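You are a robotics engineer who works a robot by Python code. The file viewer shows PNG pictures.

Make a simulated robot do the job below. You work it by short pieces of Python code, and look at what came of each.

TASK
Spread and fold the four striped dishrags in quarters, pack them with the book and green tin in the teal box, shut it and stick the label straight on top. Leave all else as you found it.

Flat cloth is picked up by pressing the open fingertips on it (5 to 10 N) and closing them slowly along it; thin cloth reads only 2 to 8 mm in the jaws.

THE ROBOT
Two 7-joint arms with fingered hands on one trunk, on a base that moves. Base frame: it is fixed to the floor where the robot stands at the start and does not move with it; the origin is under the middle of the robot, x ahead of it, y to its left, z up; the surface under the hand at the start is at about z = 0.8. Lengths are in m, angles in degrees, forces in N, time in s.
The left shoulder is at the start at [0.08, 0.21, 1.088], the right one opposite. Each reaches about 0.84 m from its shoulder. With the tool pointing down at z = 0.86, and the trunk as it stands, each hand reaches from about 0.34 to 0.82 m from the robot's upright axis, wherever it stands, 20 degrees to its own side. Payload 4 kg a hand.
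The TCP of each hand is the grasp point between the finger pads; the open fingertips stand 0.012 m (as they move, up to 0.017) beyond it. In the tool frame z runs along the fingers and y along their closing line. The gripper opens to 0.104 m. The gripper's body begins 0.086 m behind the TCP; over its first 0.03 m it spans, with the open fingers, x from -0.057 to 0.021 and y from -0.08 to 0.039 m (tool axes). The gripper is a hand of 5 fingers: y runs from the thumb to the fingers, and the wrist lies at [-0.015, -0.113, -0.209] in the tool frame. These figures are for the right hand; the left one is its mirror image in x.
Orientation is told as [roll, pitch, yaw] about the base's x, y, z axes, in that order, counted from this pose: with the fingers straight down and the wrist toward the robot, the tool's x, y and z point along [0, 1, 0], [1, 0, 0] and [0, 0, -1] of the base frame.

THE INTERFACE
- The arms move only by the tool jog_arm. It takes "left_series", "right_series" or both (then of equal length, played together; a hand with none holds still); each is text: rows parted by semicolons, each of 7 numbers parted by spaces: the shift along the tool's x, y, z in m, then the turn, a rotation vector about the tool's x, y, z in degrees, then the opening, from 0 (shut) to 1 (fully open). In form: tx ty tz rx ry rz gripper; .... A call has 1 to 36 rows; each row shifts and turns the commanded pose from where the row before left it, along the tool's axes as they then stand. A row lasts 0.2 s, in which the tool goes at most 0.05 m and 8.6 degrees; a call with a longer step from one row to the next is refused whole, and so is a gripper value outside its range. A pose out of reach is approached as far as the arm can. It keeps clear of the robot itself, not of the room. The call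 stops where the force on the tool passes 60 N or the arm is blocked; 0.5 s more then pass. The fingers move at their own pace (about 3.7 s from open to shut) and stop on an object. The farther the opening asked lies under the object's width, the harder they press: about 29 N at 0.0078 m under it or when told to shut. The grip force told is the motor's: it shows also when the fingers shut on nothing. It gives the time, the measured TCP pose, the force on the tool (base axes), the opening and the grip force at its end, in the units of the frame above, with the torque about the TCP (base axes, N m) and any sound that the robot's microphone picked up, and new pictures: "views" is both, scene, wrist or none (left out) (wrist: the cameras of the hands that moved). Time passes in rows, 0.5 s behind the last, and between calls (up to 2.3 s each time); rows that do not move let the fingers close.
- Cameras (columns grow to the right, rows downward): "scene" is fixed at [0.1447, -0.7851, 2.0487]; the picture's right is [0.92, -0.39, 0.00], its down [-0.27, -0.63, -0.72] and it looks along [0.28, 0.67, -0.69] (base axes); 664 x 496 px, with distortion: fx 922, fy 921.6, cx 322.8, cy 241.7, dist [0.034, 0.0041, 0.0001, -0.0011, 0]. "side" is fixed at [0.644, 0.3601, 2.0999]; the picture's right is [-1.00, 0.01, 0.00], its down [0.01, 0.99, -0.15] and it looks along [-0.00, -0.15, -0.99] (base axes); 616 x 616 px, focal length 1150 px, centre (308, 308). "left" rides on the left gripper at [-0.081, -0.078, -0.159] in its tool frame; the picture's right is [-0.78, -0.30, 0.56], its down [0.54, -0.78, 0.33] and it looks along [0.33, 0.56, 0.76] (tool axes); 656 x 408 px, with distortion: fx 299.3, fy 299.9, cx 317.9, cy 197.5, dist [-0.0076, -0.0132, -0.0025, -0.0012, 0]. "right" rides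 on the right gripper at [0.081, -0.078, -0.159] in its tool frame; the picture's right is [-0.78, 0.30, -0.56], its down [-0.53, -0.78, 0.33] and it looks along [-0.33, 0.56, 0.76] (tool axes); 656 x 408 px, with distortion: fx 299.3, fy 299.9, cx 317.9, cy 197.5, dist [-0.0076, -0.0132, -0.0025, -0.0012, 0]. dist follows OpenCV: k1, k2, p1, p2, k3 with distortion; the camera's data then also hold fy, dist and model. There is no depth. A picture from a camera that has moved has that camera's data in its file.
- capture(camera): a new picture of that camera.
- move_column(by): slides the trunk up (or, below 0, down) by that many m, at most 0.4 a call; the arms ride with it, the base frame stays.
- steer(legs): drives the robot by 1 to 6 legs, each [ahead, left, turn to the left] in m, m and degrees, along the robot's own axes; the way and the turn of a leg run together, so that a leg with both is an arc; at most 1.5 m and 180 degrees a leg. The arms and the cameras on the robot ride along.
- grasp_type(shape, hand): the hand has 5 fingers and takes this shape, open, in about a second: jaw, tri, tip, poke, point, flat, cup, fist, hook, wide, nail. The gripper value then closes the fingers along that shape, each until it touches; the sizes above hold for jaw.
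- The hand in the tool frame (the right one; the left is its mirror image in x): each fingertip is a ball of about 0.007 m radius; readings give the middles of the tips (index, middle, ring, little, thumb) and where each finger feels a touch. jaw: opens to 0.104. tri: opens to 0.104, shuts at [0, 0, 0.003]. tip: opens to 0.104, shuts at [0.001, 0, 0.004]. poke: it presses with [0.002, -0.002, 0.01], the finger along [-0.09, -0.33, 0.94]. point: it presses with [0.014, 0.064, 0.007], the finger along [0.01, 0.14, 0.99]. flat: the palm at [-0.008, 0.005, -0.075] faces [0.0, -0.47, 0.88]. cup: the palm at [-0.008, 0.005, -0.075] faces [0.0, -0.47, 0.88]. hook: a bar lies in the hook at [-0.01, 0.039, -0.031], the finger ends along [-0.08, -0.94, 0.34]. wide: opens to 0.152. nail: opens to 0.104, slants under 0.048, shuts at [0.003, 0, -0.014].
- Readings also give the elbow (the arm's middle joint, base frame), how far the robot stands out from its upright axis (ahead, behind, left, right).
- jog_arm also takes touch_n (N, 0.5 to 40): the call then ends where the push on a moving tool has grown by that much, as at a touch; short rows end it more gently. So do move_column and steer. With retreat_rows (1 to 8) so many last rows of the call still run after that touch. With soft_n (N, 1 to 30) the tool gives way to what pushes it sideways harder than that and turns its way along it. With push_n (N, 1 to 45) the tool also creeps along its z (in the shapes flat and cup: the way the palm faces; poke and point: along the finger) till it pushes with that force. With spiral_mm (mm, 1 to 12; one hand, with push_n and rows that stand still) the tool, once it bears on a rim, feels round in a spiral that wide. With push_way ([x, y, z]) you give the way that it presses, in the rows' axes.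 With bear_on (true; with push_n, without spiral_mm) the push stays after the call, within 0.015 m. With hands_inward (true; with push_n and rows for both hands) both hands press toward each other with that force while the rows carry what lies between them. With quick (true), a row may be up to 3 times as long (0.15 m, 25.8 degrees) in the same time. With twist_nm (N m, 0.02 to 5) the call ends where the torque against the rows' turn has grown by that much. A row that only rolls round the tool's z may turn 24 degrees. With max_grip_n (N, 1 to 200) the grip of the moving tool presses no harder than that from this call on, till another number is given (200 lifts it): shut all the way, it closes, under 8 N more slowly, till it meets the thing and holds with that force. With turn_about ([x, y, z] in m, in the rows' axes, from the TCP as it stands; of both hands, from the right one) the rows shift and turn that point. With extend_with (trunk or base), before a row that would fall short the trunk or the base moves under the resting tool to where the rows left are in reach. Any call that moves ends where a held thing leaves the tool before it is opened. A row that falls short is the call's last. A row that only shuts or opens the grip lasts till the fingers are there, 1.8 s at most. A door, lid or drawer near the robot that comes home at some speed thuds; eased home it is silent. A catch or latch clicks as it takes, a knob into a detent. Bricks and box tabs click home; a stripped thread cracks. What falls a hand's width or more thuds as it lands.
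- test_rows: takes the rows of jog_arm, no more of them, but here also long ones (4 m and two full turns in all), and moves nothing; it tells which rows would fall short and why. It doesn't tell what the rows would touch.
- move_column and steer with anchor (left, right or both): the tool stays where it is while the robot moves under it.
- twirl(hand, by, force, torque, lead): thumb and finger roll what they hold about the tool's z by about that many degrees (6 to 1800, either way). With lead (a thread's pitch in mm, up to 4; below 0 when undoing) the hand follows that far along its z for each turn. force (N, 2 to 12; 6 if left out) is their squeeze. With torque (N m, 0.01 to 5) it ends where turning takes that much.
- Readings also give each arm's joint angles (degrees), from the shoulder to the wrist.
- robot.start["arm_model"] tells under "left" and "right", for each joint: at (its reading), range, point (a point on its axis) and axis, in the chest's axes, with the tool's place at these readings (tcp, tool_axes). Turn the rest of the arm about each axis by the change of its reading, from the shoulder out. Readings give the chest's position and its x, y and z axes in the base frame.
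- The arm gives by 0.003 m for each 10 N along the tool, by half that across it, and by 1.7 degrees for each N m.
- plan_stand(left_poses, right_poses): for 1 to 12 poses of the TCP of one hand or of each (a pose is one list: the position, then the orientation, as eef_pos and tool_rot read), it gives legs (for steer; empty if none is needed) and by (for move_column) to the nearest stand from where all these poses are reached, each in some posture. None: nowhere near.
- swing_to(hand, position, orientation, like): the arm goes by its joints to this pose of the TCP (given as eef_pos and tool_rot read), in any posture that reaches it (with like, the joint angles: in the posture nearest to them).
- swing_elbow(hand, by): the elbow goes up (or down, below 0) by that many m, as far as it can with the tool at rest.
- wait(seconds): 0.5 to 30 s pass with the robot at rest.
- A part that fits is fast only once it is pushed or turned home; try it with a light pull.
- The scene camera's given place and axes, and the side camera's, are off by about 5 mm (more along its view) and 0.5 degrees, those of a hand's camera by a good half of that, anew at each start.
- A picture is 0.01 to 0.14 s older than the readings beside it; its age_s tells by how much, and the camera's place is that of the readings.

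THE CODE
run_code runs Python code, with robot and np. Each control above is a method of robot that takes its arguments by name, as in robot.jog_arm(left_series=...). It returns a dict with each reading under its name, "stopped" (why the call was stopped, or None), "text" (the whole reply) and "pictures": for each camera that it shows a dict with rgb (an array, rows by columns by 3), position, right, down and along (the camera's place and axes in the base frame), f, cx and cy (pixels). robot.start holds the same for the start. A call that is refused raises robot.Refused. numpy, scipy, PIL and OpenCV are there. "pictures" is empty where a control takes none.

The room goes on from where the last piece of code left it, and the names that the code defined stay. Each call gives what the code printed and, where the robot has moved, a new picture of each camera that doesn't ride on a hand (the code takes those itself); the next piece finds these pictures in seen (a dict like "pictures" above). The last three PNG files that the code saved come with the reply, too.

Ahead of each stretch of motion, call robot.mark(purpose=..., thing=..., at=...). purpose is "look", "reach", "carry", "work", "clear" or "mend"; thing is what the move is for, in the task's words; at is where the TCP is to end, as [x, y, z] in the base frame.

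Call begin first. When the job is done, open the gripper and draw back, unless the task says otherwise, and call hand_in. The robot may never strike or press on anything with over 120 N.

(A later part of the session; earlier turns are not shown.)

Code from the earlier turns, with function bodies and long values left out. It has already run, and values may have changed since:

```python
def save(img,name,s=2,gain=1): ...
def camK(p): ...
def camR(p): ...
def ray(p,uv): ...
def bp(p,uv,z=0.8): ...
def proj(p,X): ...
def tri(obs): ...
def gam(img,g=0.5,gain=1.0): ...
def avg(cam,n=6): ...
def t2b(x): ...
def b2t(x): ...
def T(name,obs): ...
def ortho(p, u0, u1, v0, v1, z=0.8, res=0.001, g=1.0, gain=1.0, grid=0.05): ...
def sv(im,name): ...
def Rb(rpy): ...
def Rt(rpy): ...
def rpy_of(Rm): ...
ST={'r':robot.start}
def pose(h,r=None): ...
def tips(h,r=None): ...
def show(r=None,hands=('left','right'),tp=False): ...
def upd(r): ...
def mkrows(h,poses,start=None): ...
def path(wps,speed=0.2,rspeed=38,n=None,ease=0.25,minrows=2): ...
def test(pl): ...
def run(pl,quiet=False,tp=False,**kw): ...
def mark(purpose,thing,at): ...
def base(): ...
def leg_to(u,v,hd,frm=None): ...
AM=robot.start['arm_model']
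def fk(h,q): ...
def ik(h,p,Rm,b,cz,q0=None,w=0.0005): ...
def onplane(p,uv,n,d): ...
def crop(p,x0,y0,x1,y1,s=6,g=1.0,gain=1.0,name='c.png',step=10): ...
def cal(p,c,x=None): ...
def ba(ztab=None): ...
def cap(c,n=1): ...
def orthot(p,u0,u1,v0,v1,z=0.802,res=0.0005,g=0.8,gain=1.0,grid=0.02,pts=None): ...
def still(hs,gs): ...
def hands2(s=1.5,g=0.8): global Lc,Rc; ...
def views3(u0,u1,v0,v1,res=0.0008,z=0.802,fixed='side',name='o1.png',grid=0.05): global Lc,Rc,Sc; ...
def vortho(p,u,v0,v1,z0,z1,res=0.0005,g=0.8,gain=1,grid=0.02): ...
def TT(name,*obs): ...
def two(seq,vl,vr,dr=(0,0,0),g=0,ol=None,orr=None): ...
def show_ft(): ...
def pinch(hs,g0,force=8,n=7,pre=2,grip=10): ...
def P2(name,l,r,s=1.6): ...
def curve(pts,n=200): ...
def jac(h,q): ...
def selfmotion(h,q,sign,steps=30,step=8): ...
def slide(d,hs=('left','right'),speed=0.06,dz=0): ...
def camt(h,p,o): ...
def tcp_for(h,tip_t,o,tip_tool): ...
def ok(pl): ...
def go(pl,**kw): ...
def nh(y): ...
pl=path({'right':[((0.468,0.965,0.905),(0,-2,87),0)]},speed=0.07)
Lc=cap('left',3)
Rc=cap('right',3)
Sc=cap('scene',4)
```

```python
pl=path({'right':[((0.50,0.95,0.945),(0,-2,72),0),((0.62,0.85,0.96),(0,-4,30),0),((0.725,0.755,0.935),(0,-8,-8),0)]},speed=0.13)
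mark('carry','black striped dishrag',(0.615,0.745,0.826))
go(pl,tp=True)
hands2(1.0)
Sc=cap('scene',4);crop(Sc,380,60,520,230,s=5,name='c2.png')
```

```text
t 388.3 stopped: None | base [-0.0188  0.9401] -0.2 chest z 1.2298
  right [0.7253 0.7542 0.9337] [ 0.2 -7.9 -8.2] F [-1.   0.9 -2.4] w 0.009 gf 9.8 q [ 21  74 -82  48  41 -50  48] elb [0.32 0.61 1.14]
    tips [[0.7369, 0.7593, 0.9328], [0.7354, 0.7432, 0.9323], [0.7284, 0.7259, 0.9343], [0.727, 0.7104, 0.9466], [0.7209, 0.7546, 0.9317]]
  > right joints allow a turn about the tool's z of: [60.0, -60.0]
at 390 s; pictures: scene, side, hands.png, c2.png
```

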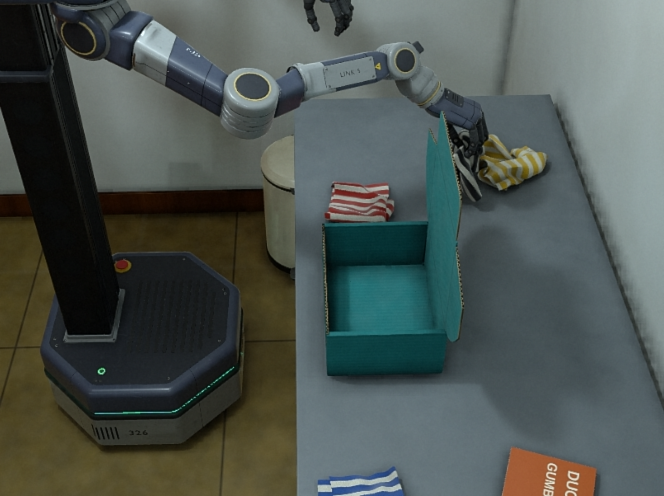

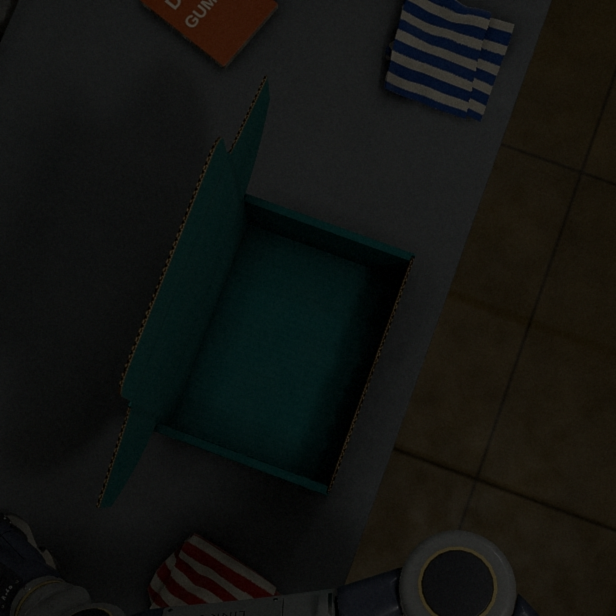

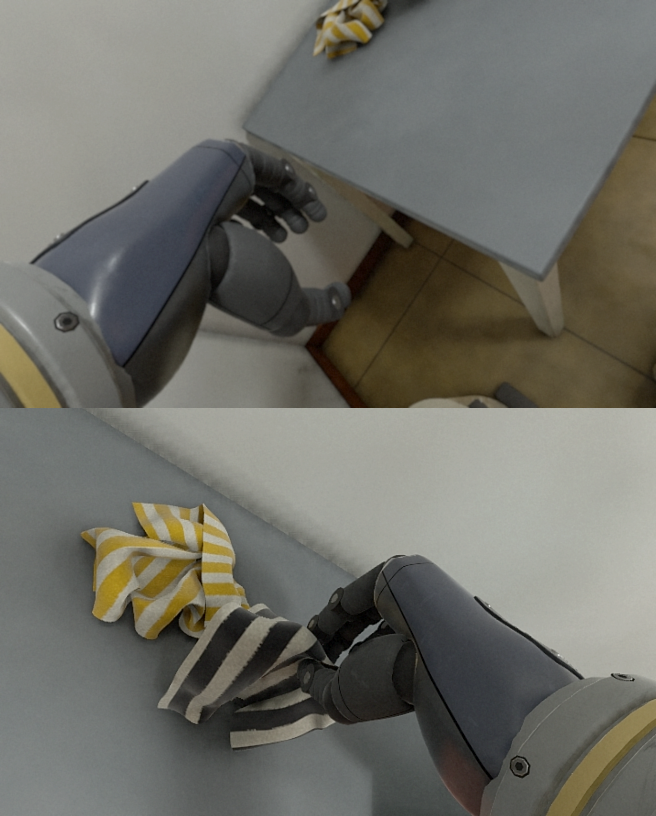

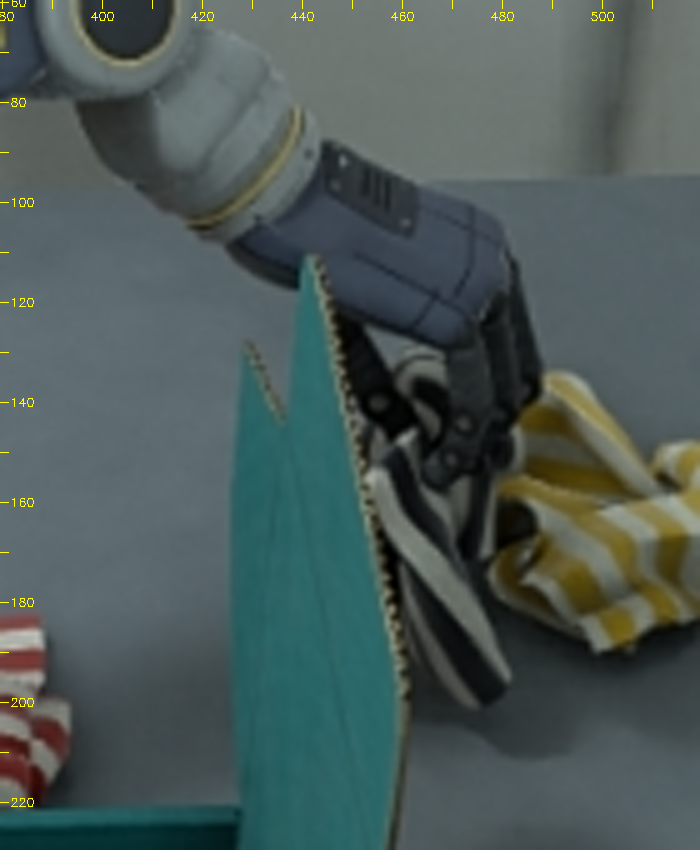

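```python
Ry1=cap('right',4)
pl=path({'right':[((0.712,0.752,0.902),(0,-12,-8),0),((0.678,0.755,0.862),(0,-20,-8),0),((0.642,0.758,0.834),(0,-27,-8),0),((0.628,0.76,0.826),(0,-30,-8),0)]},speed=0.08)
go(pl,tp=True)
hands2(1.0)
Ry2=cap('right',4)
crop(Ry2,100,60,400,408,s=3,g=0.7,name='c3.png')
```

```text
t 392.9 stopped: None | base [-0.0188  0.9401] -0.2 chest z 1.2303
  right [0.6277 0.7603 0.8262] [  0.1 -30.1  -7.9] F [ 1.7  0.7 -0.4] w 0.009 gf 10.2 q [ 41  46 -96  73 -26 -46  91] elb [0.21 0.57 1.02]
    tips [[0.6388, 0.7656, 0.8294], [0.6375, 0.7495, 0.8293], [0.6301, 0.7321, 0.8295], [0.6242, 0.7173, 0.8412], [0.6244, 0.7606, 0.8227]]
  > right joints allow a turn about the tool's z of: [140.0, -340.0]
at 393 s; pictures: scene, side, hands.png, c3.png
```

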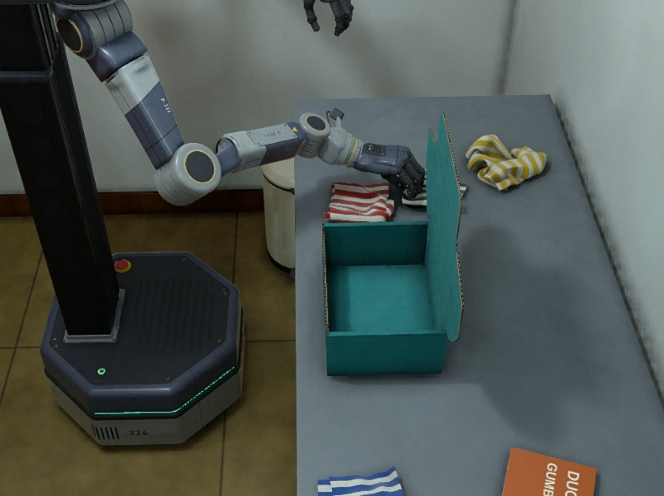

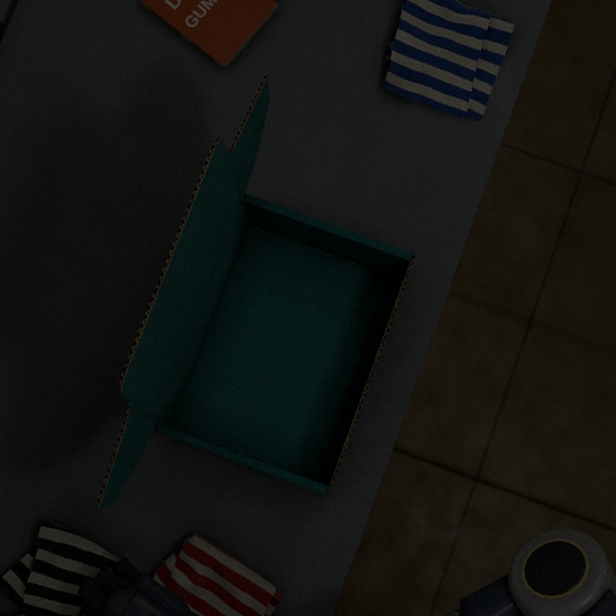

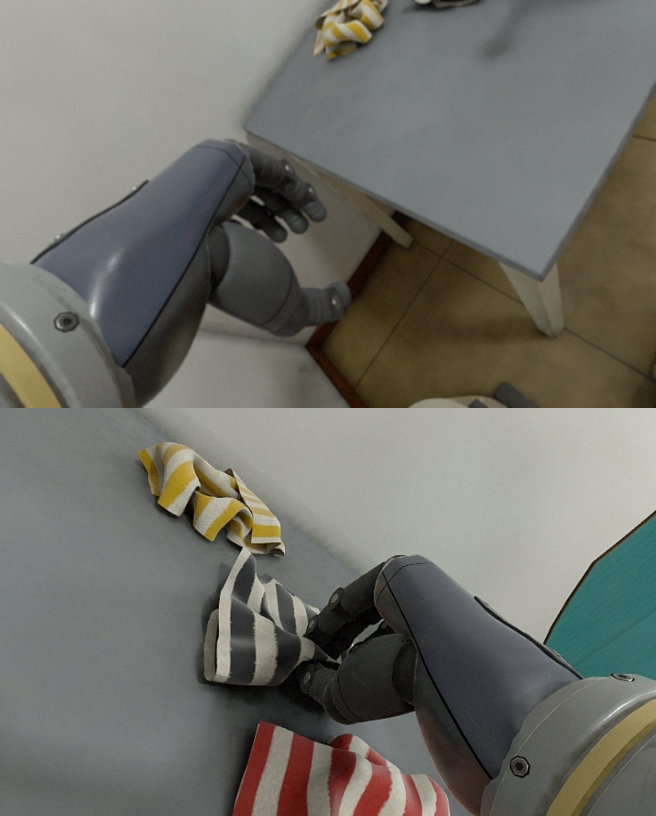

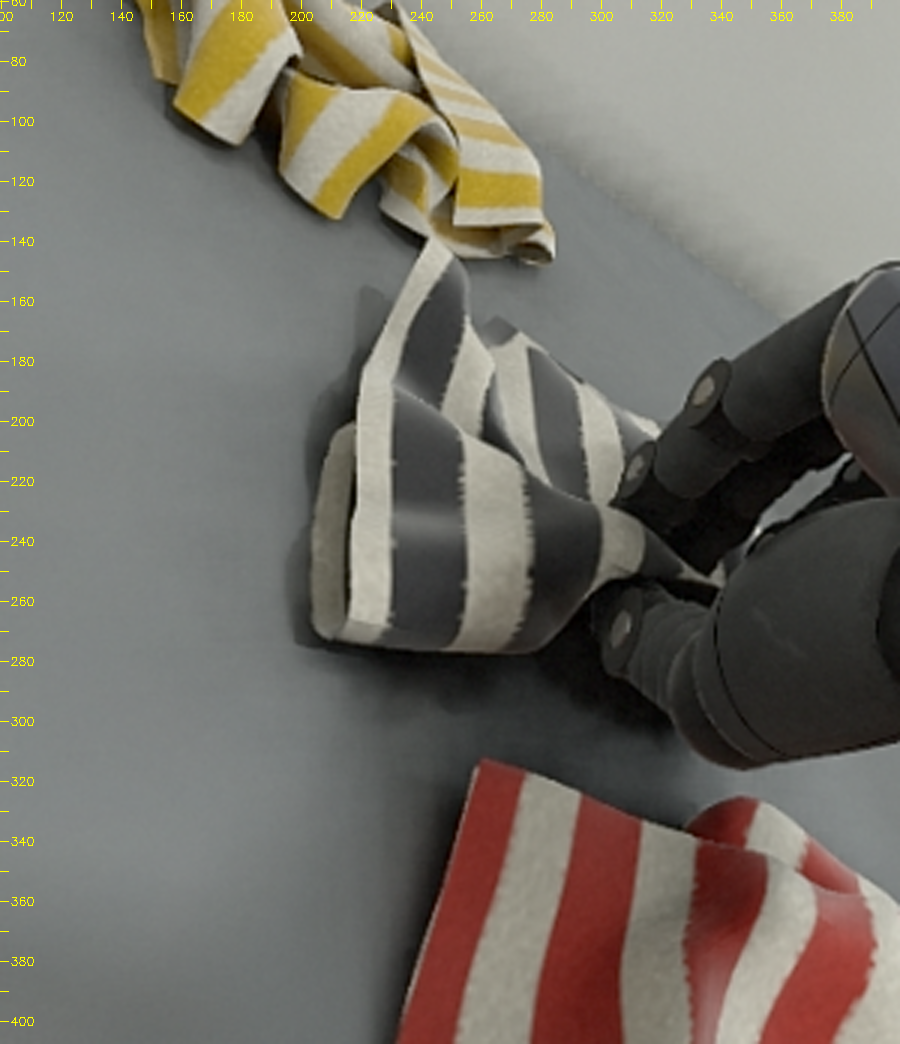

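```python
mark('clear','black striped dishrag',(0.65,0.79,0.93))
pl=path({'right':[((0.624,0.76,0.828),None,0.33)]},n=4)
go(pl,quiet=True)
pl=path({'right':[((0.608,0.762,0.842),(0,-30,-8),0.38),((0.60,0.768,0.885),(0,-24,-6),0.41),((0.645,0.79,0.93),(0,-14,0),0.41)]},speed=0.09)
go(pl,tp=True)
hands2(1.0)
views3(0.55,0.98,0.64,1.0,fixed='side',res=0.0008,z=0.81,grid=0.05)
```

```text
t 396.8 stopped: None | base [-0.0188  0.9401] -0.2 chest z 1.2301
  right [0.6449 0.7894 0.9306] [  0.1 -14.1  -0. ] F [ 0.1 -0.5 -0.9] w 0.0417 gf 0.0 q [ 35  68 -88  78  26 -53  59] elb [0.27 0.55 1.12]
    tips [[0.6732, 0.7946, 0.9334], [0.6732, 0.7783, 0.9339], [0.6733, 0.7606, 0.9379], [0.671, 0.7467, 0.9495], [0.6174, 0.789, 0.9205]]
  > right joints allow a turn about the tool's z of: [110.0, -30.0]
at 397 s; pictures: scene, side, hands.png, o1.png
```

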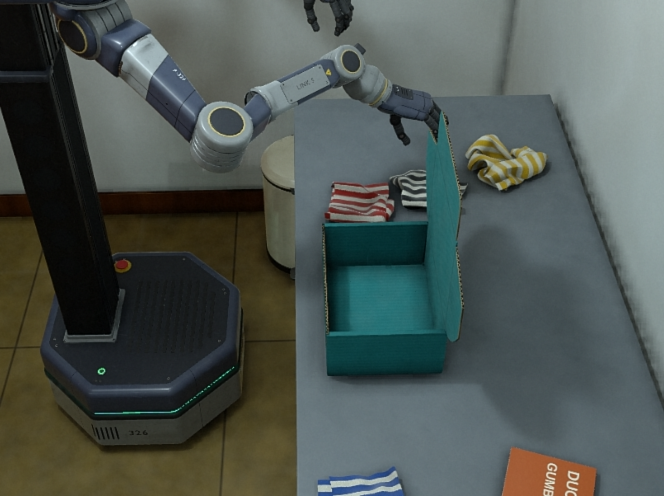

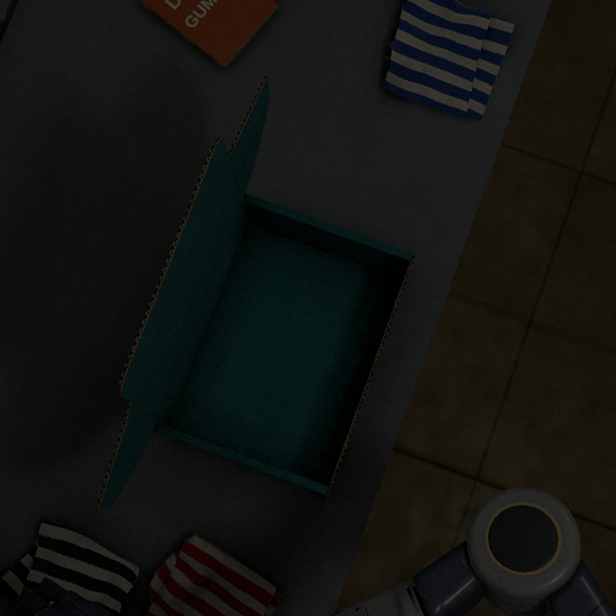

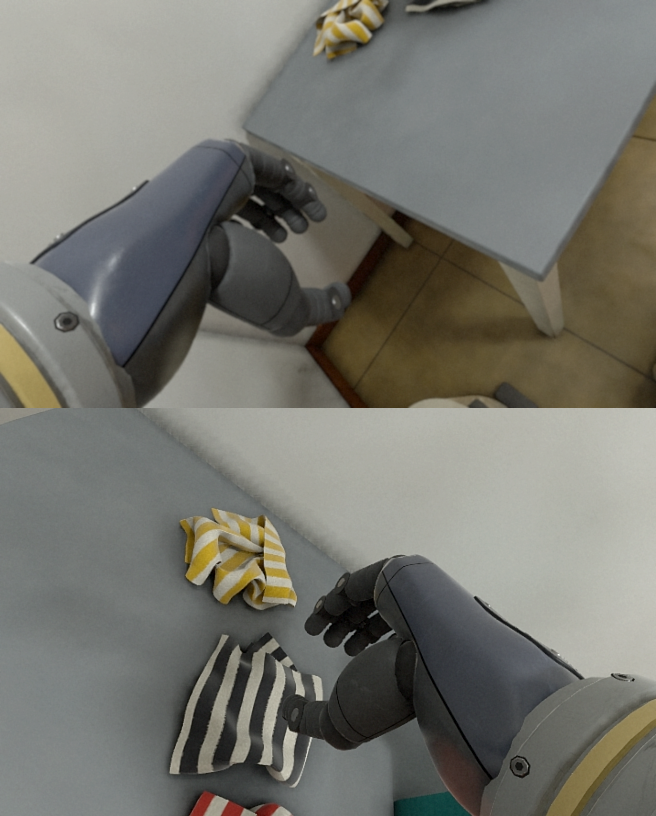

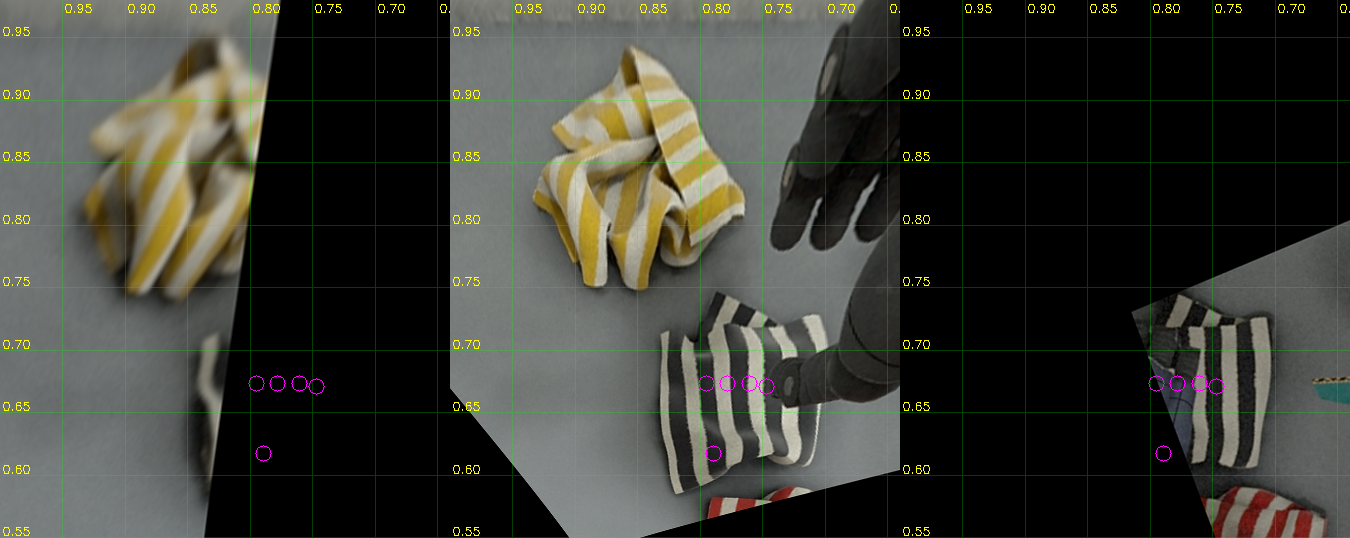

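```python
Ry3=cap('right',5)
crop(Ry3,150,200,350,400,s=4.5,g=0.7,name='c1.png')
crop(Ry3,165,85,315,215,s=7,g=0.9,name='c3.png')
crop(Ry1,70,80,260,240,s=5.5,g=0.9,name='c2.png')
```

```text
at 397 s; pictures: c1.png, c3.png, c2.png
```

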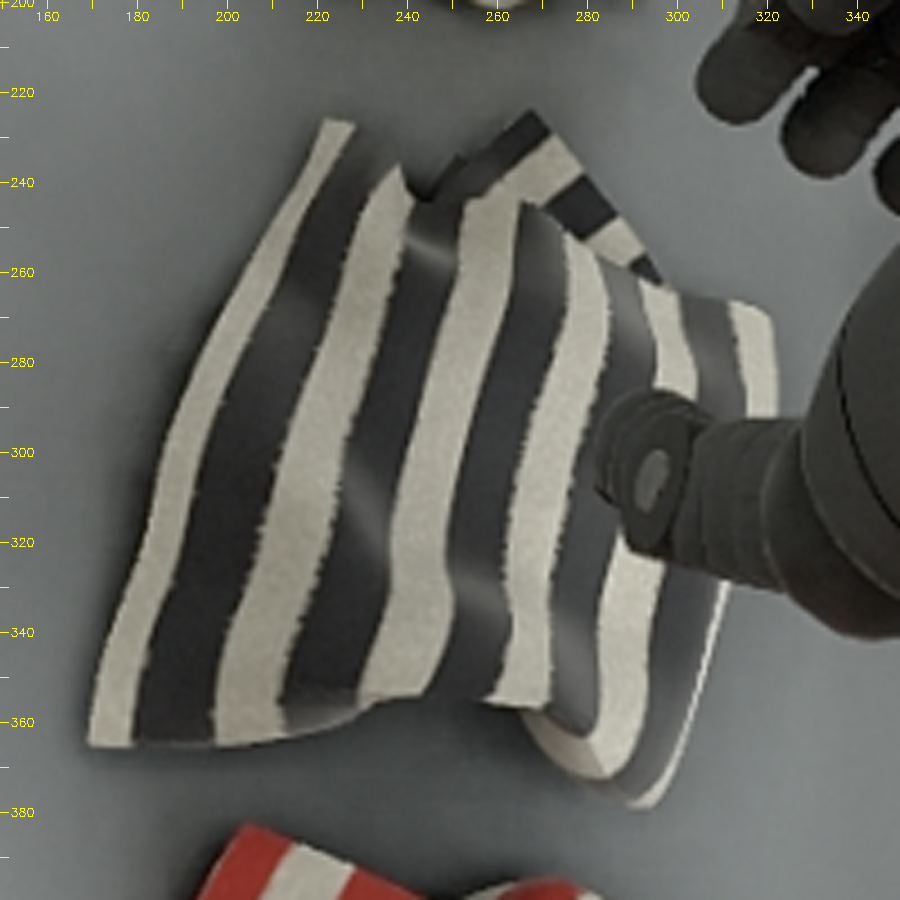

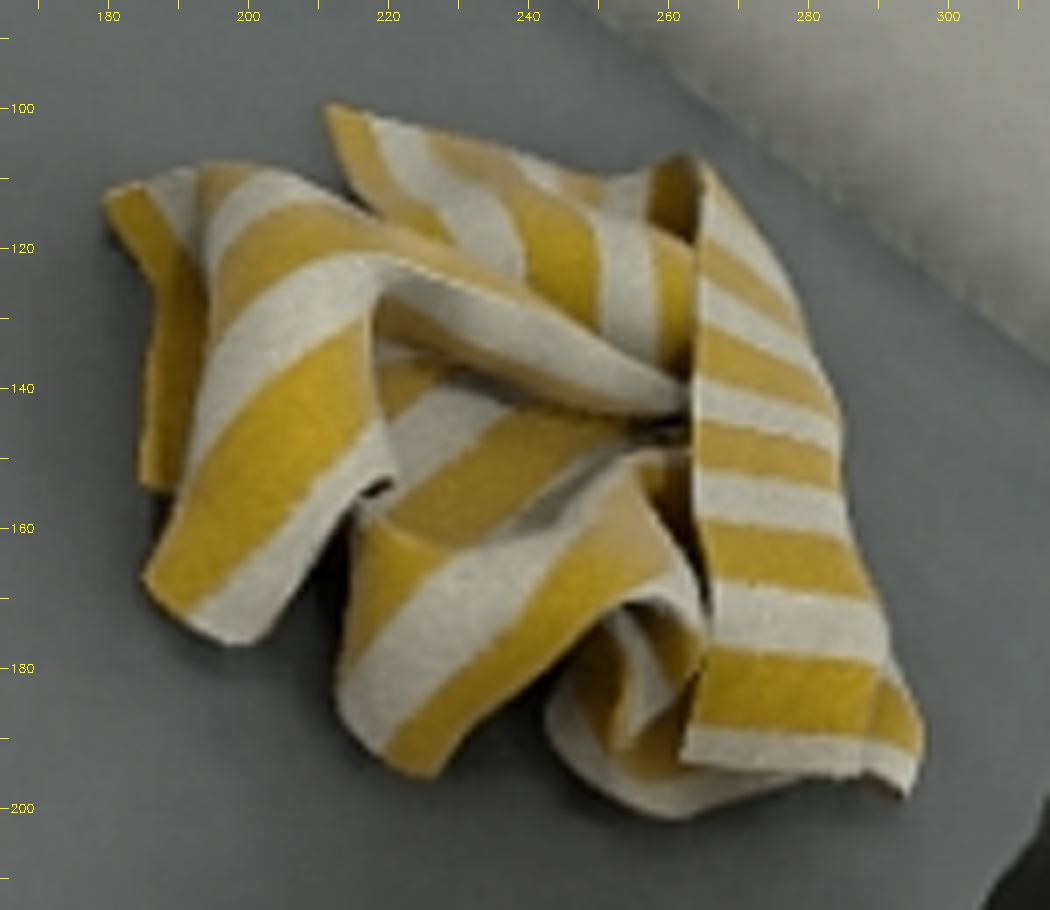

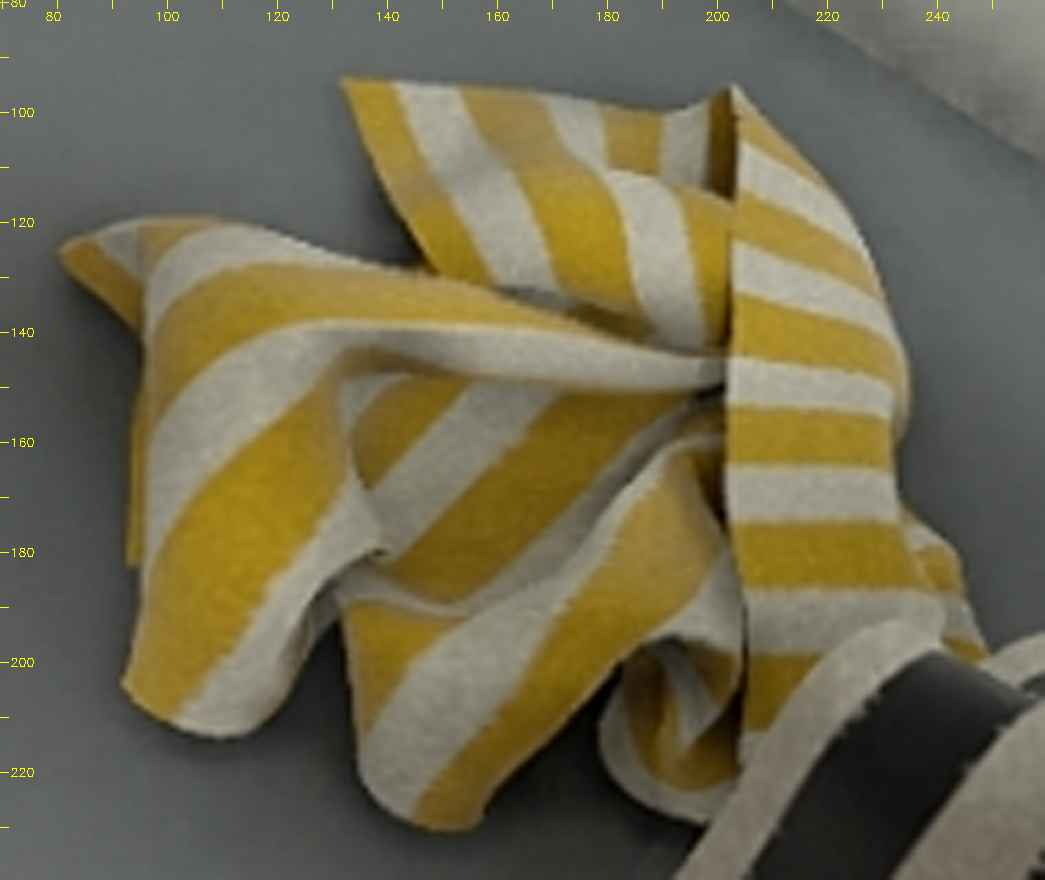

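```python
crop(Ry2,130,25,295,160,s=6.5,g=0.9,name='c1.png')
Sc=cap('scene',8); crop(Sc,458,125,555,200,s=10,name='c2.png')
Lc=cap('left',6); crop(Lc,305,0,400,70,s=10,name='c3.png')
```

```text
at 397 s; pictures: c1.png, c2.png, c3.png
```

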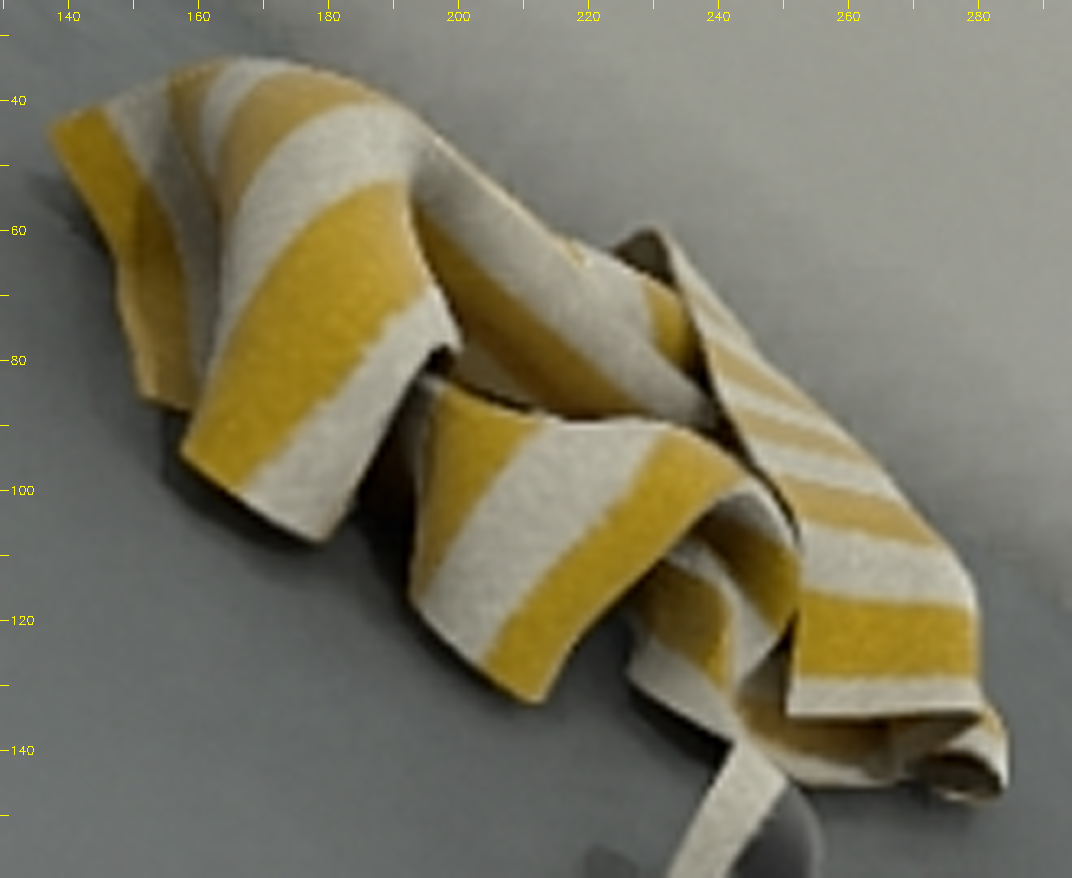

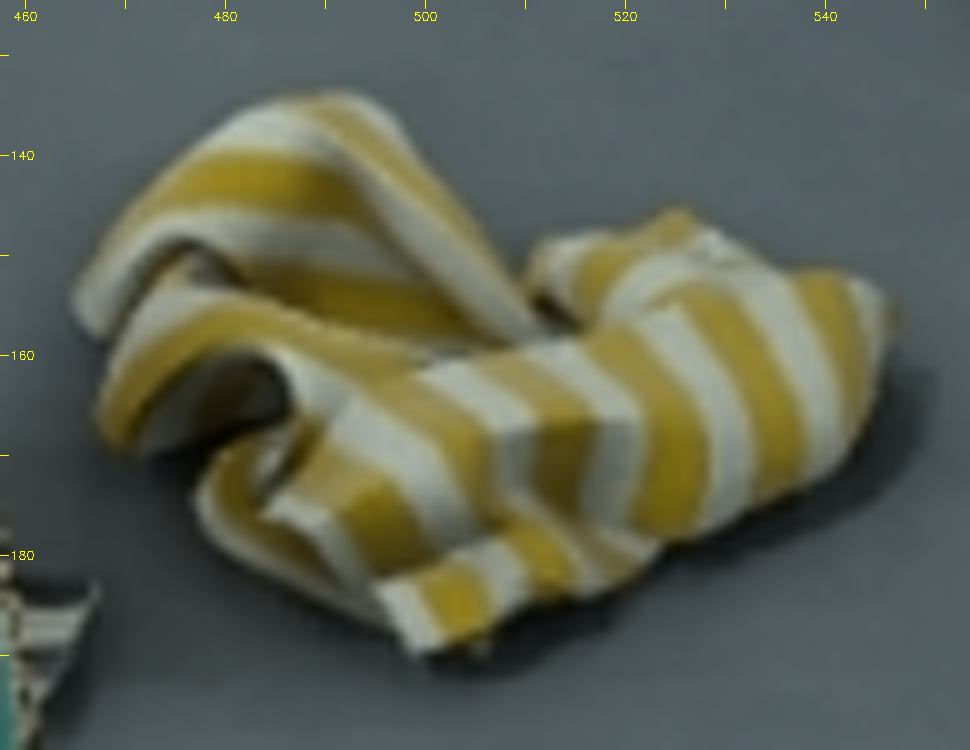

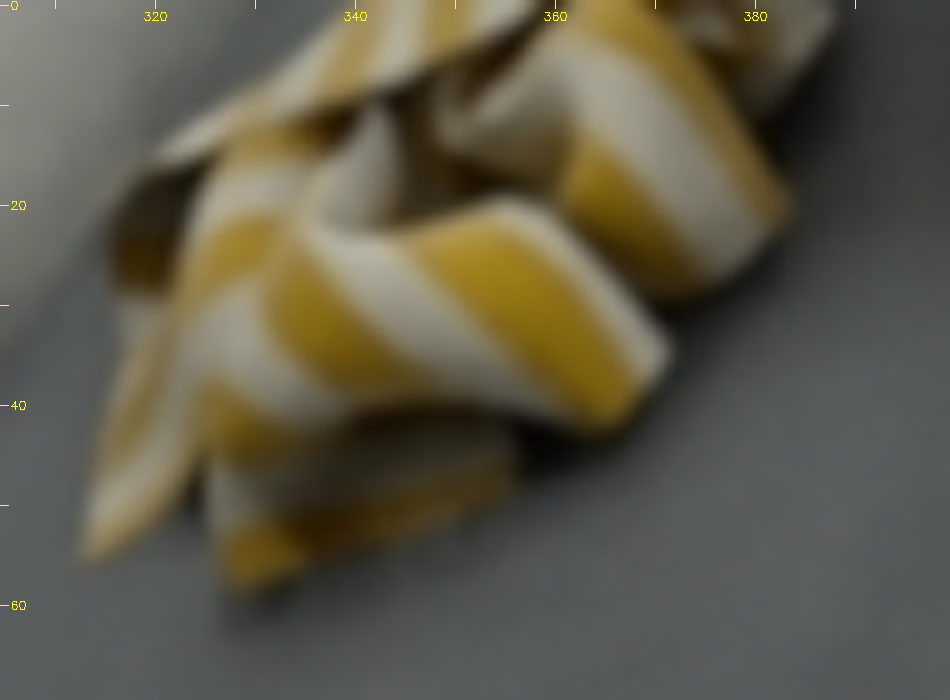

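```python
TT('A',(Ry2,(250.7,134.3)),(Ry3,(262,192.7)),(Sc,(483.5,175.7)))
TT('A hem right',(Ry2,(280,133.5)),(Ry3,(288.5,195.5)))
TT('flap edge y1/w2',(Ry2,(252,116)),(Ry3,(265.5,178)))
TT('flap edge w2/y2',(Ry2,(252,106)),(Ry3,(266,168)),(Ry1,(202,186.5)))
TT('flap edge y2/w3',(Ry3,(265,159.5)),(Ry1,(202,174.5)))
TT('apex',(Ry2,(230,60)),(Ry3,(263.5,106.5)),(Ry1,(203,95)))
TT('B',(Ry3,(211,99.5)),(Ry1,(131.7,93.7)),(Lc,(312.5,55.5)))
TT('C',(Ry2,(151,86)),(Ry3,(184.7,153.8)),(Ry1,(92.7,182.5)),(Lc,(356.5,48.5)))
TT('hem fold',(Ry2,(137,44.5)),(Ry3,(179.3,113.5)),(Ry1,(80.5,125)),(Lc,(328,58.5)))
TT('bulge foot',(Ry2,(157.5,94.5)),(Ry3,(185,167)),(Ry1,(92,204)))
TT('lower hem left',(Ry2,(226.5,129)),(Ry3,(242.7,187)),(Ry1,(178.5,213)))
TT('lower hem right',(Ry2,(283,147)),(Ry3,(294,198.5)))
TT('hump2 foot',(Ry2,(212.5,132.5)),(Ry3,(226,195.5)),(Ry1,(156,230)))
```

```text
A [0.7863 0.8075 0.8085] [[0.3, -0.4], [-0.2, -0.6], [-0.3, 0.4]]
A hem right [0.7895 0.7813 0.8255] [[1.3, 0.8], [-1.0, -0.8]]
flap edge y1/w2 [0.7968 0.8144 0.8217] [[0.7, 0.4], [-0.5, -0.4]]
flap edge w2/y2 [0.8042 0.8208 0.8284] [[-0.8, -0.9], [-0.9, -0.3], [2.2, 1.0]]
flap edge y2/w3 [0.8154 0.8265 0.83  ] [[-0.6, -0.6], [0.9, 0.7]]
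apex [0.9165 0.8595 0.8272] [[-1.1, -0.6], [0.4, -0.4], [0.8, 1.1]]
B [0.8901 0.9209 0.8017] [[0.2, -0.4], [-0.0, 0.4], [0.1, 0.1]]
C [0.7786 0.9022 0.7995] [[1.3, -0.5], [-0.2, 0.9], [-0.0, 1.5], [-1.1, 0.5]]
hem fold [0.8206 0.9337 0.8093] [[0.4, -0.5], [0.3, -0.2], [0.1, 1.3], [-0.3, 0.3]]
bulge foot [0.76   0.8936 0.8032] [[-0.1, -0.2], [-0.1, 0.2], [0.2, -0.1]]
lower hem left [0.7845 0.8298 0.7996] [[0.4, 0.0], [-0.5, 0.0], [0.2, -0.1]]
lower hem right [0.811  0.7643 0.8067] [[0.4, 0.2], [-0.3, -0.2]]
hump2 foot [0.76   0.8413 0.7993] [[-0.1, 0.1], [0.2, -0.0], [-0.2, 0.0]]
at 397 s; pictures: none, as the robot has not moved
```

```python
TT('side y1/w1',(Ry3,(217.5,101)),(Ry1,(141,94.5)))
TT('side w1/y2',(Ry3,(225,103)),(Ry1,(153.5,95.3)))
TT('side y2/w2',(Ry3,(237.5,106.5)),(Ry1,(167.5,96.7)))
TT('side w2/y3',(Ry3,(244.5,109)),(Ry1,(179,99)))
TT('side y3/w3',(Ry3,(251,110)),(Ry1,(190,100.3)))
print(b2t(bp(Lc,(556,334),0.0)), b2t(bp(Lc,(545,277),0.8)))
print(ST['r']['text'])
sv(orthot(Ry1,0.82,0.96,0.82,0.96,0.803,0.0002,grid=0.01),'o1.png')
```

```text
side y1/w1 [0.8968 0.9139 0.8007] [[-0.1, -0.2], [0.2, 0.2]]
side w1/y2 [0.9083 0.9051 0.7972] [[-0.0, -0.0], [0.0, 0.0]]
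side y2/w2 [0.9068 0.89   0.8068] [[-0.7, -1.0], [1.2, 1.2]]
side w2/y3 [0.9152 0.8801 0.8046] [[-0.5, -0.7], [0.8, 0.8]]
side y3/w3 [0.9234 0.8709 0.8041] [[-0.0, -0.0], [0.0, 0.0]]
[0.4126 1.0898 0.    ] [0.3834 1.1157 0.8   ]
time: 396.8
left_eef_pos: [0.8693, 0.9374, 0.9391]
left_tool_rot: [0.1, -7.8, -51.1]
left_contact_force: [0.3, 1.2, 0.8]
left_ft_torque: [-0.1, 0.23, 0.03]
left_grip_width: 0.0417
left_grip_force: 0.2
left_shape: jaw
left_fingertips: [[-0.006, 0.0276, 0.0043], [0.01, 0.0288, 0.0042], [0.0273, 0.0297, 0.0002], [0.0424, 0.0312, -0.0121], [0.0007, -0.0284, 0.002]]
left_joint angles: [71.0, 95.8, -116.8, 105.8, 78.5, -18.0, 12.3]
left_elbow: [0.654, 1.288, 1.27]
right_eef_pos: [0.8876, 0.5012, 0.9306]
right_tool_rot: [0.1, -14.1, -21.3]
right_contact_force: [-0.1, -0.5, -0.9]
right_ft_torque: [0.05, 0.14, 0.1]
right_grip_width: 0.0417
right_grip_force: 0.0
right_shape: jaw
right_fingertips: [[0.0052, 0.0281, 0.0042], [-0.0111, 0.0282, 0.0037], [-0.0288, 0.0293, -0.0002], [-0.0427, 0.0299, -0.0121], [-0.0004, -0.0291, 0.0031]]
right_joint angles: [34.9, 67.5, -88.2, 78.0, 25.8, -53.0, 58.7]
right_elbow: [0.457, 0.417, 1.115]
right joints allow a turn about the tool's z of: [110.0, -30.0]
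trunk travel left (down, up): [-0.605, 0.235]
robot x, y, heading: [0.324, 0.8827, -21.5]
stands out: [0.72, 0.27, 0.57, 0.46]
chest position: [0.3265, 0.8829, 1.2301]
chest axes: [[0.9306, -0.3659, -0.0028], [0.3659, 0.9306, -0.0006], [0.0028, -0.0005, 1.0]]
at 397 s; pictures: o1.png
```

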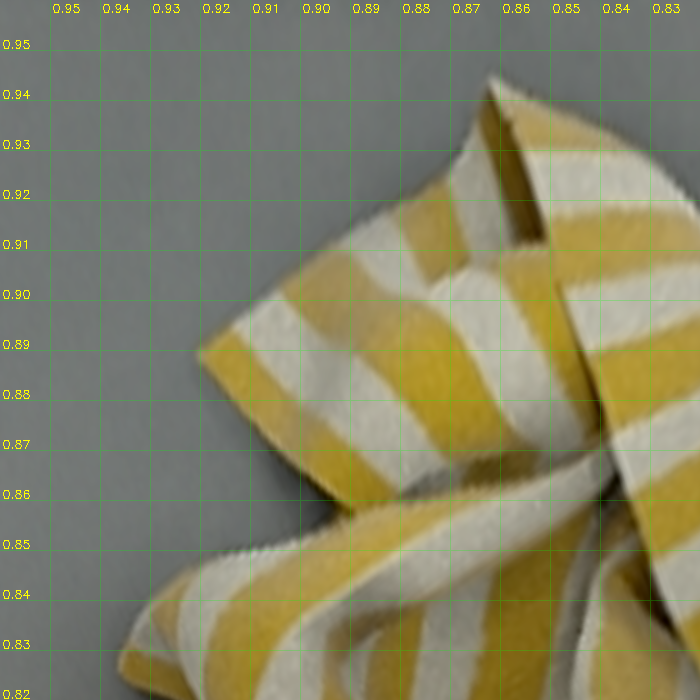

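```python
print(AM['right']['range'])
B=np.array([0.889,0.921]); n,h=nh(-54)
tB=B+(0.007+0.027)*n-0.016*h; print(tB)
for b in [(0.10,0.90,0),(0.13,0.90,15),(0.13,0.88,30),(0.16,0.84,20),(0.16,0.84,35),(0.10,0.92,35),(0.10,0.92,45)]:
  for cz in (1.23,1.17):
    out=[]
    for hh,y in (('right',-48),('left',-54)):
        q,e,a,pts=ik(hh,(tB[0],tB[1],0.812),Rt((0,-2,y)),b,cz)
        out.append((hh,np.round(q).astype(int).tolist(),round(e,3),round(a,1),np.round(pts[3],2).tolist()))
    print(b,cz,round(np.hypot(b[0]-0.413,b[1]-1.09),3),out)
```

```text
[[-107.0, 107.0], [-66.0, 124.0], [-147.0, 147.0], [2.0, 147.0], [-164.0, 164.0], [-115.0, 115.0], [-172.0, 172.0]]
[0.896  0.8841]
(0.1, 0.9, 0) 1.23 0.366 [('right', [-20, 69, -58, 4, 13, -49, 92], np.float64(0.064), np.float64(15.2), [0.45, 0.77, 1.11]), ('left', [-11, 68, -38, 4, 74, -32, -63], np.float64(0.061), np.float64(13.2), [0.45, 1.07, 1.1])]
(0.1, 0.9, 0) 1.17 0.366 [('right', [-21, 74, -57, 4, 14, -55, 88], np.float64(0.052), np.float64(13.5), [0.45, 0.77, 1.08]), ('left', [-10, 73, -42, 4, 75, -38, -58], np.float64(0.047), np.float64(11.5), [0.46, 1.07, 1.07])]
(0.13, 0.9, 15) 1.23 0.341 [('right', [-7, 68, -59, 4, 15, -60, 91], np.float64(0.017), np.float64(4.7), [0.52, 0.8, 1.11]), ('left', [-27, 68, -36, 4, 72, -29, -62], np.float64(0.081), np.float64(16.1), [0.42, 1.08, 1.1])]
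(0.13, 0.9, 15) 1.17 0.341 [('right', [-8, 74, -59, 4, 17, -67, 87], np.float64(0.007), np.float64(2.2), [0.53, 0.81, 1.08]), ('left', [-26, 73, -40, 4, 73, -35, -58], np.float64(0.065), np.float64(14.9), [0.43, 1.08, 1.07])]
(0.13, 0.88, 30) 1.23 0.352 [('right', [13, 64, -57, 17, 11, -71, 93], np.float64(0.0), np.float64(0.0), [0.56, 0.8, 1.09]), ('left', [-41, 68, -2, 4, 42, -26, -67], np.float64(0.118), np.float64(21.2), [0.36, 1.05, 1.1])]
(0.13, 0.88, 30) 1.17 0.352 [('right', [19, 66, -62, 31, 15, -82, 91], np.float64(0.0), np.float64(0.0), [0.58, 0.77, 1.04]), ('left', [-39, 73, -32, 4, 66, -30, -62], np.float64(0.101), np.float64(20.6), [0.38, 1.06, 1.07])]
(0.16, 0.84, 20) 1.23 0.356 [('right', [-9, 68, -59, 4, 15, -67, 96], np.float64(0.008), np.float64(2.3), [0.56, 0.79, 1.11]), ('left', [-27, 68, -37, 4, 74, -34, -67], np.float64(0.066), np.float64(14.3), [0.44, 1.04, 1.1])]
(0.16, 0.84, 20) 1.17 0.356 [('right', [-8, 73, -59, 7, 17, -75, 92], np.float64(0.0), np.float64(0.1), [0.57, 0.78, 1.07]), ('left', [-26, 73, -40, 4, 75, -39, -63], np.float64(0.052), np.float64(12.7), [0.45, 1.05, 1.07])]
(0.16, 0.84, 35) 1.23 0.356 [('right', [20, 56, -51, 34, 2, -82, 95], np.float64(0.0), np.float64(0.0), [0.59, 0.76, 1.05]), ('left', [-42, 68, -27, 4, 67, -29, -69], np.float64(0.104), np.float64(20.1), [0.38, 1.03, 1.1])]
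(0.16, 0.84, 35) 1.17 0.356 [('right', [28, 66, -74, 43, 23, -89, 100], np.float64(0.0), np.float64(0.0), [0.62, 0.73, 1.04]), ('left', [-41, 73, -35, 4, 71, -33, -65], np.float64(0.088), np.float64(19.2), [0.39, 1.04, 1.07])]
(0.1, 0.92, 35) 1.23 0.356 [('right', [26, 63, -57, 20, 10, -69, 88], np.float64(0.0), np.float64(0.0), [0.55, 0.82, 1.08]), ('left', [-46, 69, -67, 4, 105, -19, -64], np.float64(0.162), np.float64(25.2), [0.32, 1.1, 1.12])]
(0.1, 0.92, 35) 1.17 0.356 [('right', [31, 66, -61, 33, 14, -79, 86], np.float64(0.0), np.float64(0.0), [0.56, 0.79, 1.04]), ('left', [-46, 73, -44, 4, 78, -24, -60], np.float64(0.144), np.float64(25.2), [0.33, 1.09, 1.07])]
(0.1, 0.92, 45) 1.23 0.356 [('right', [44, 55, -49, 37, -1, -74, 84], np.float64(0.0), np.float64(0.0), [0.55, 0.81, 1.05]), ('left', [-55, 70, -75, 4, 115, -18, -67], np.float64(0.188), np.float64(27.6), [0.29, 1.09, 1.12])]
(0.1, 0.92, 45) 1.17 0.356 [('right', [31, 51, -3, 46, -33, -79, 66], np.float64(0.0), np.float64(0.0), [0.52, 0.88, 0.96]), ('left', [-55, 74, -75, 4, 111, -21, -62], np.float64(0.17), np.float64(27.9), [0.3, 1.09, 1.08])]
at 397 s; pictures: none, as the robot has not moved
```

```python
mark('reach','yellow striped dishrag',(0.896,0.884,0.815))
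r=upd(robot.steer(legs=[leg_to(0.12,0.885,32)])); show()
pl=path({'right':[((0.84,1.0,0.925),(0,-8,-10),0.41),((0.89,0.90,0.885),(0,-3,-44),0.41),((0.896,0.884,0.865),(0,-2,-50),0.41)]},speed=0.16)
print(ok(pl))
q0=None
for p,Rm,g in pl['right'][::3]:
    q0,e,a,pts=ik('right',p,Rm,base(),1.23,q0); print(np.round(pts[3],2),round(e,3))
```

```text
t 399.2 stopped: None | base [0.1248 0.9256] 31.2 chest z 1.2301
  left [0.4171 1.3934 0.9387] [ 0.  -7.8  1.6] F [-1.2  0.3  0.5] w 0.0417 gf 0.1 q [  71   96 -117  106   79  -18   12] elb [0.01 1.43 1.27]
  right [0.7745 1.1436 0.9297] [  0.1 -14.2  31.4] F [-1.  -1.5 -0.6] w 0.0417 gf 0.1 q [ 35  67 -88  78  26 -53  59] elb [0.58 0.75 1.11]
True
[0.54 0.77 1.04] 0.0
[0.52 0.78 1.02] 0.0
[0.47 0.86 0.99] 0.0
[0.45 0.96 1.03] 0.0
[0.49 0.96 1.07] 0.0
at 399 s; pictures: scene, side
```

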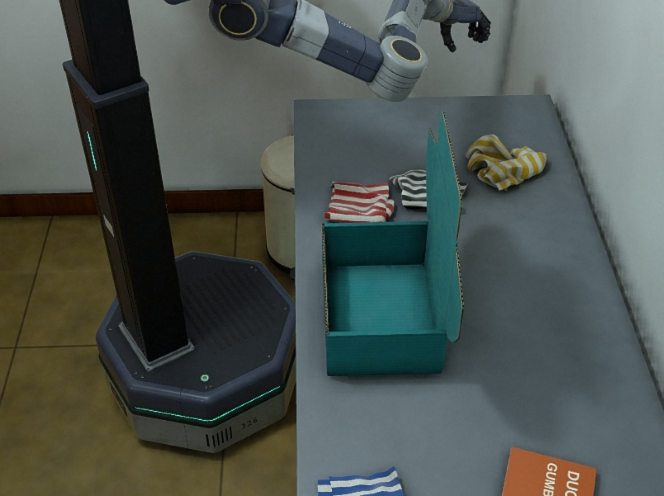

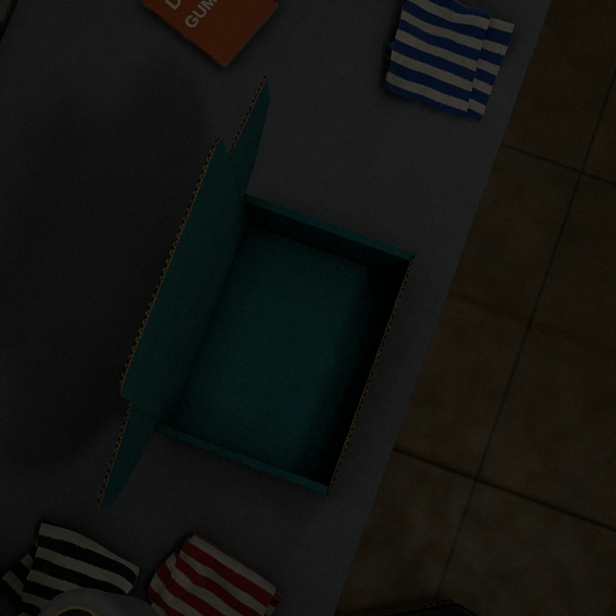

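```python
def leg_arc(u,v,hd):
    b=base(); dh=np.radians(hd-b[2]); a=np.radians(b[2])+dh/2; d=np.array([u,v])-b[:2]
    s=np.sinc(dh/2/np.pi)
    return [float((d[0]*np.cos(a)+d[1]*np.sin(a))/s),float((-d[0]*np.sin(a)+d[1]*np.cos(a))/s),float(hd-b[2])]
go(pl,tp=True)
Ry4=cap('right',4)
crop(Ry4,150,130,420,408,s=3.5,name='c1.png')
sv(orthot(Ry4,0.80,0.97,0.80,0.97,0.804,0.00025,grid=0.01),'o1.png')
```

```text
t 403.1 stopped: None | base [0.1249 0.9255] 31.2 chest z 1.2301
  right [0.895  0.8841 0.8656] [ -0.1  -2.2 -49.8] F [ 0.4 -1.1  0. ] w 0.0417 gf 0.1 q [ 31  67 -74  40  23 -82  94] elb [0.58 0.77 1.11]
    tips [[0.9172, 0.8659, 0.8625], [0.9048, 0.8553, 0.863], [0.8919, 0.8432, 0.867], [0.8814, 0.8341, 0.8789], [0.876, 0.906, 0.8614]]
  > right joints allow a turn about the tool's z of: [20.0, -130.0]
at 403 s; pictures: scene, side, c1.png, o1.png
```

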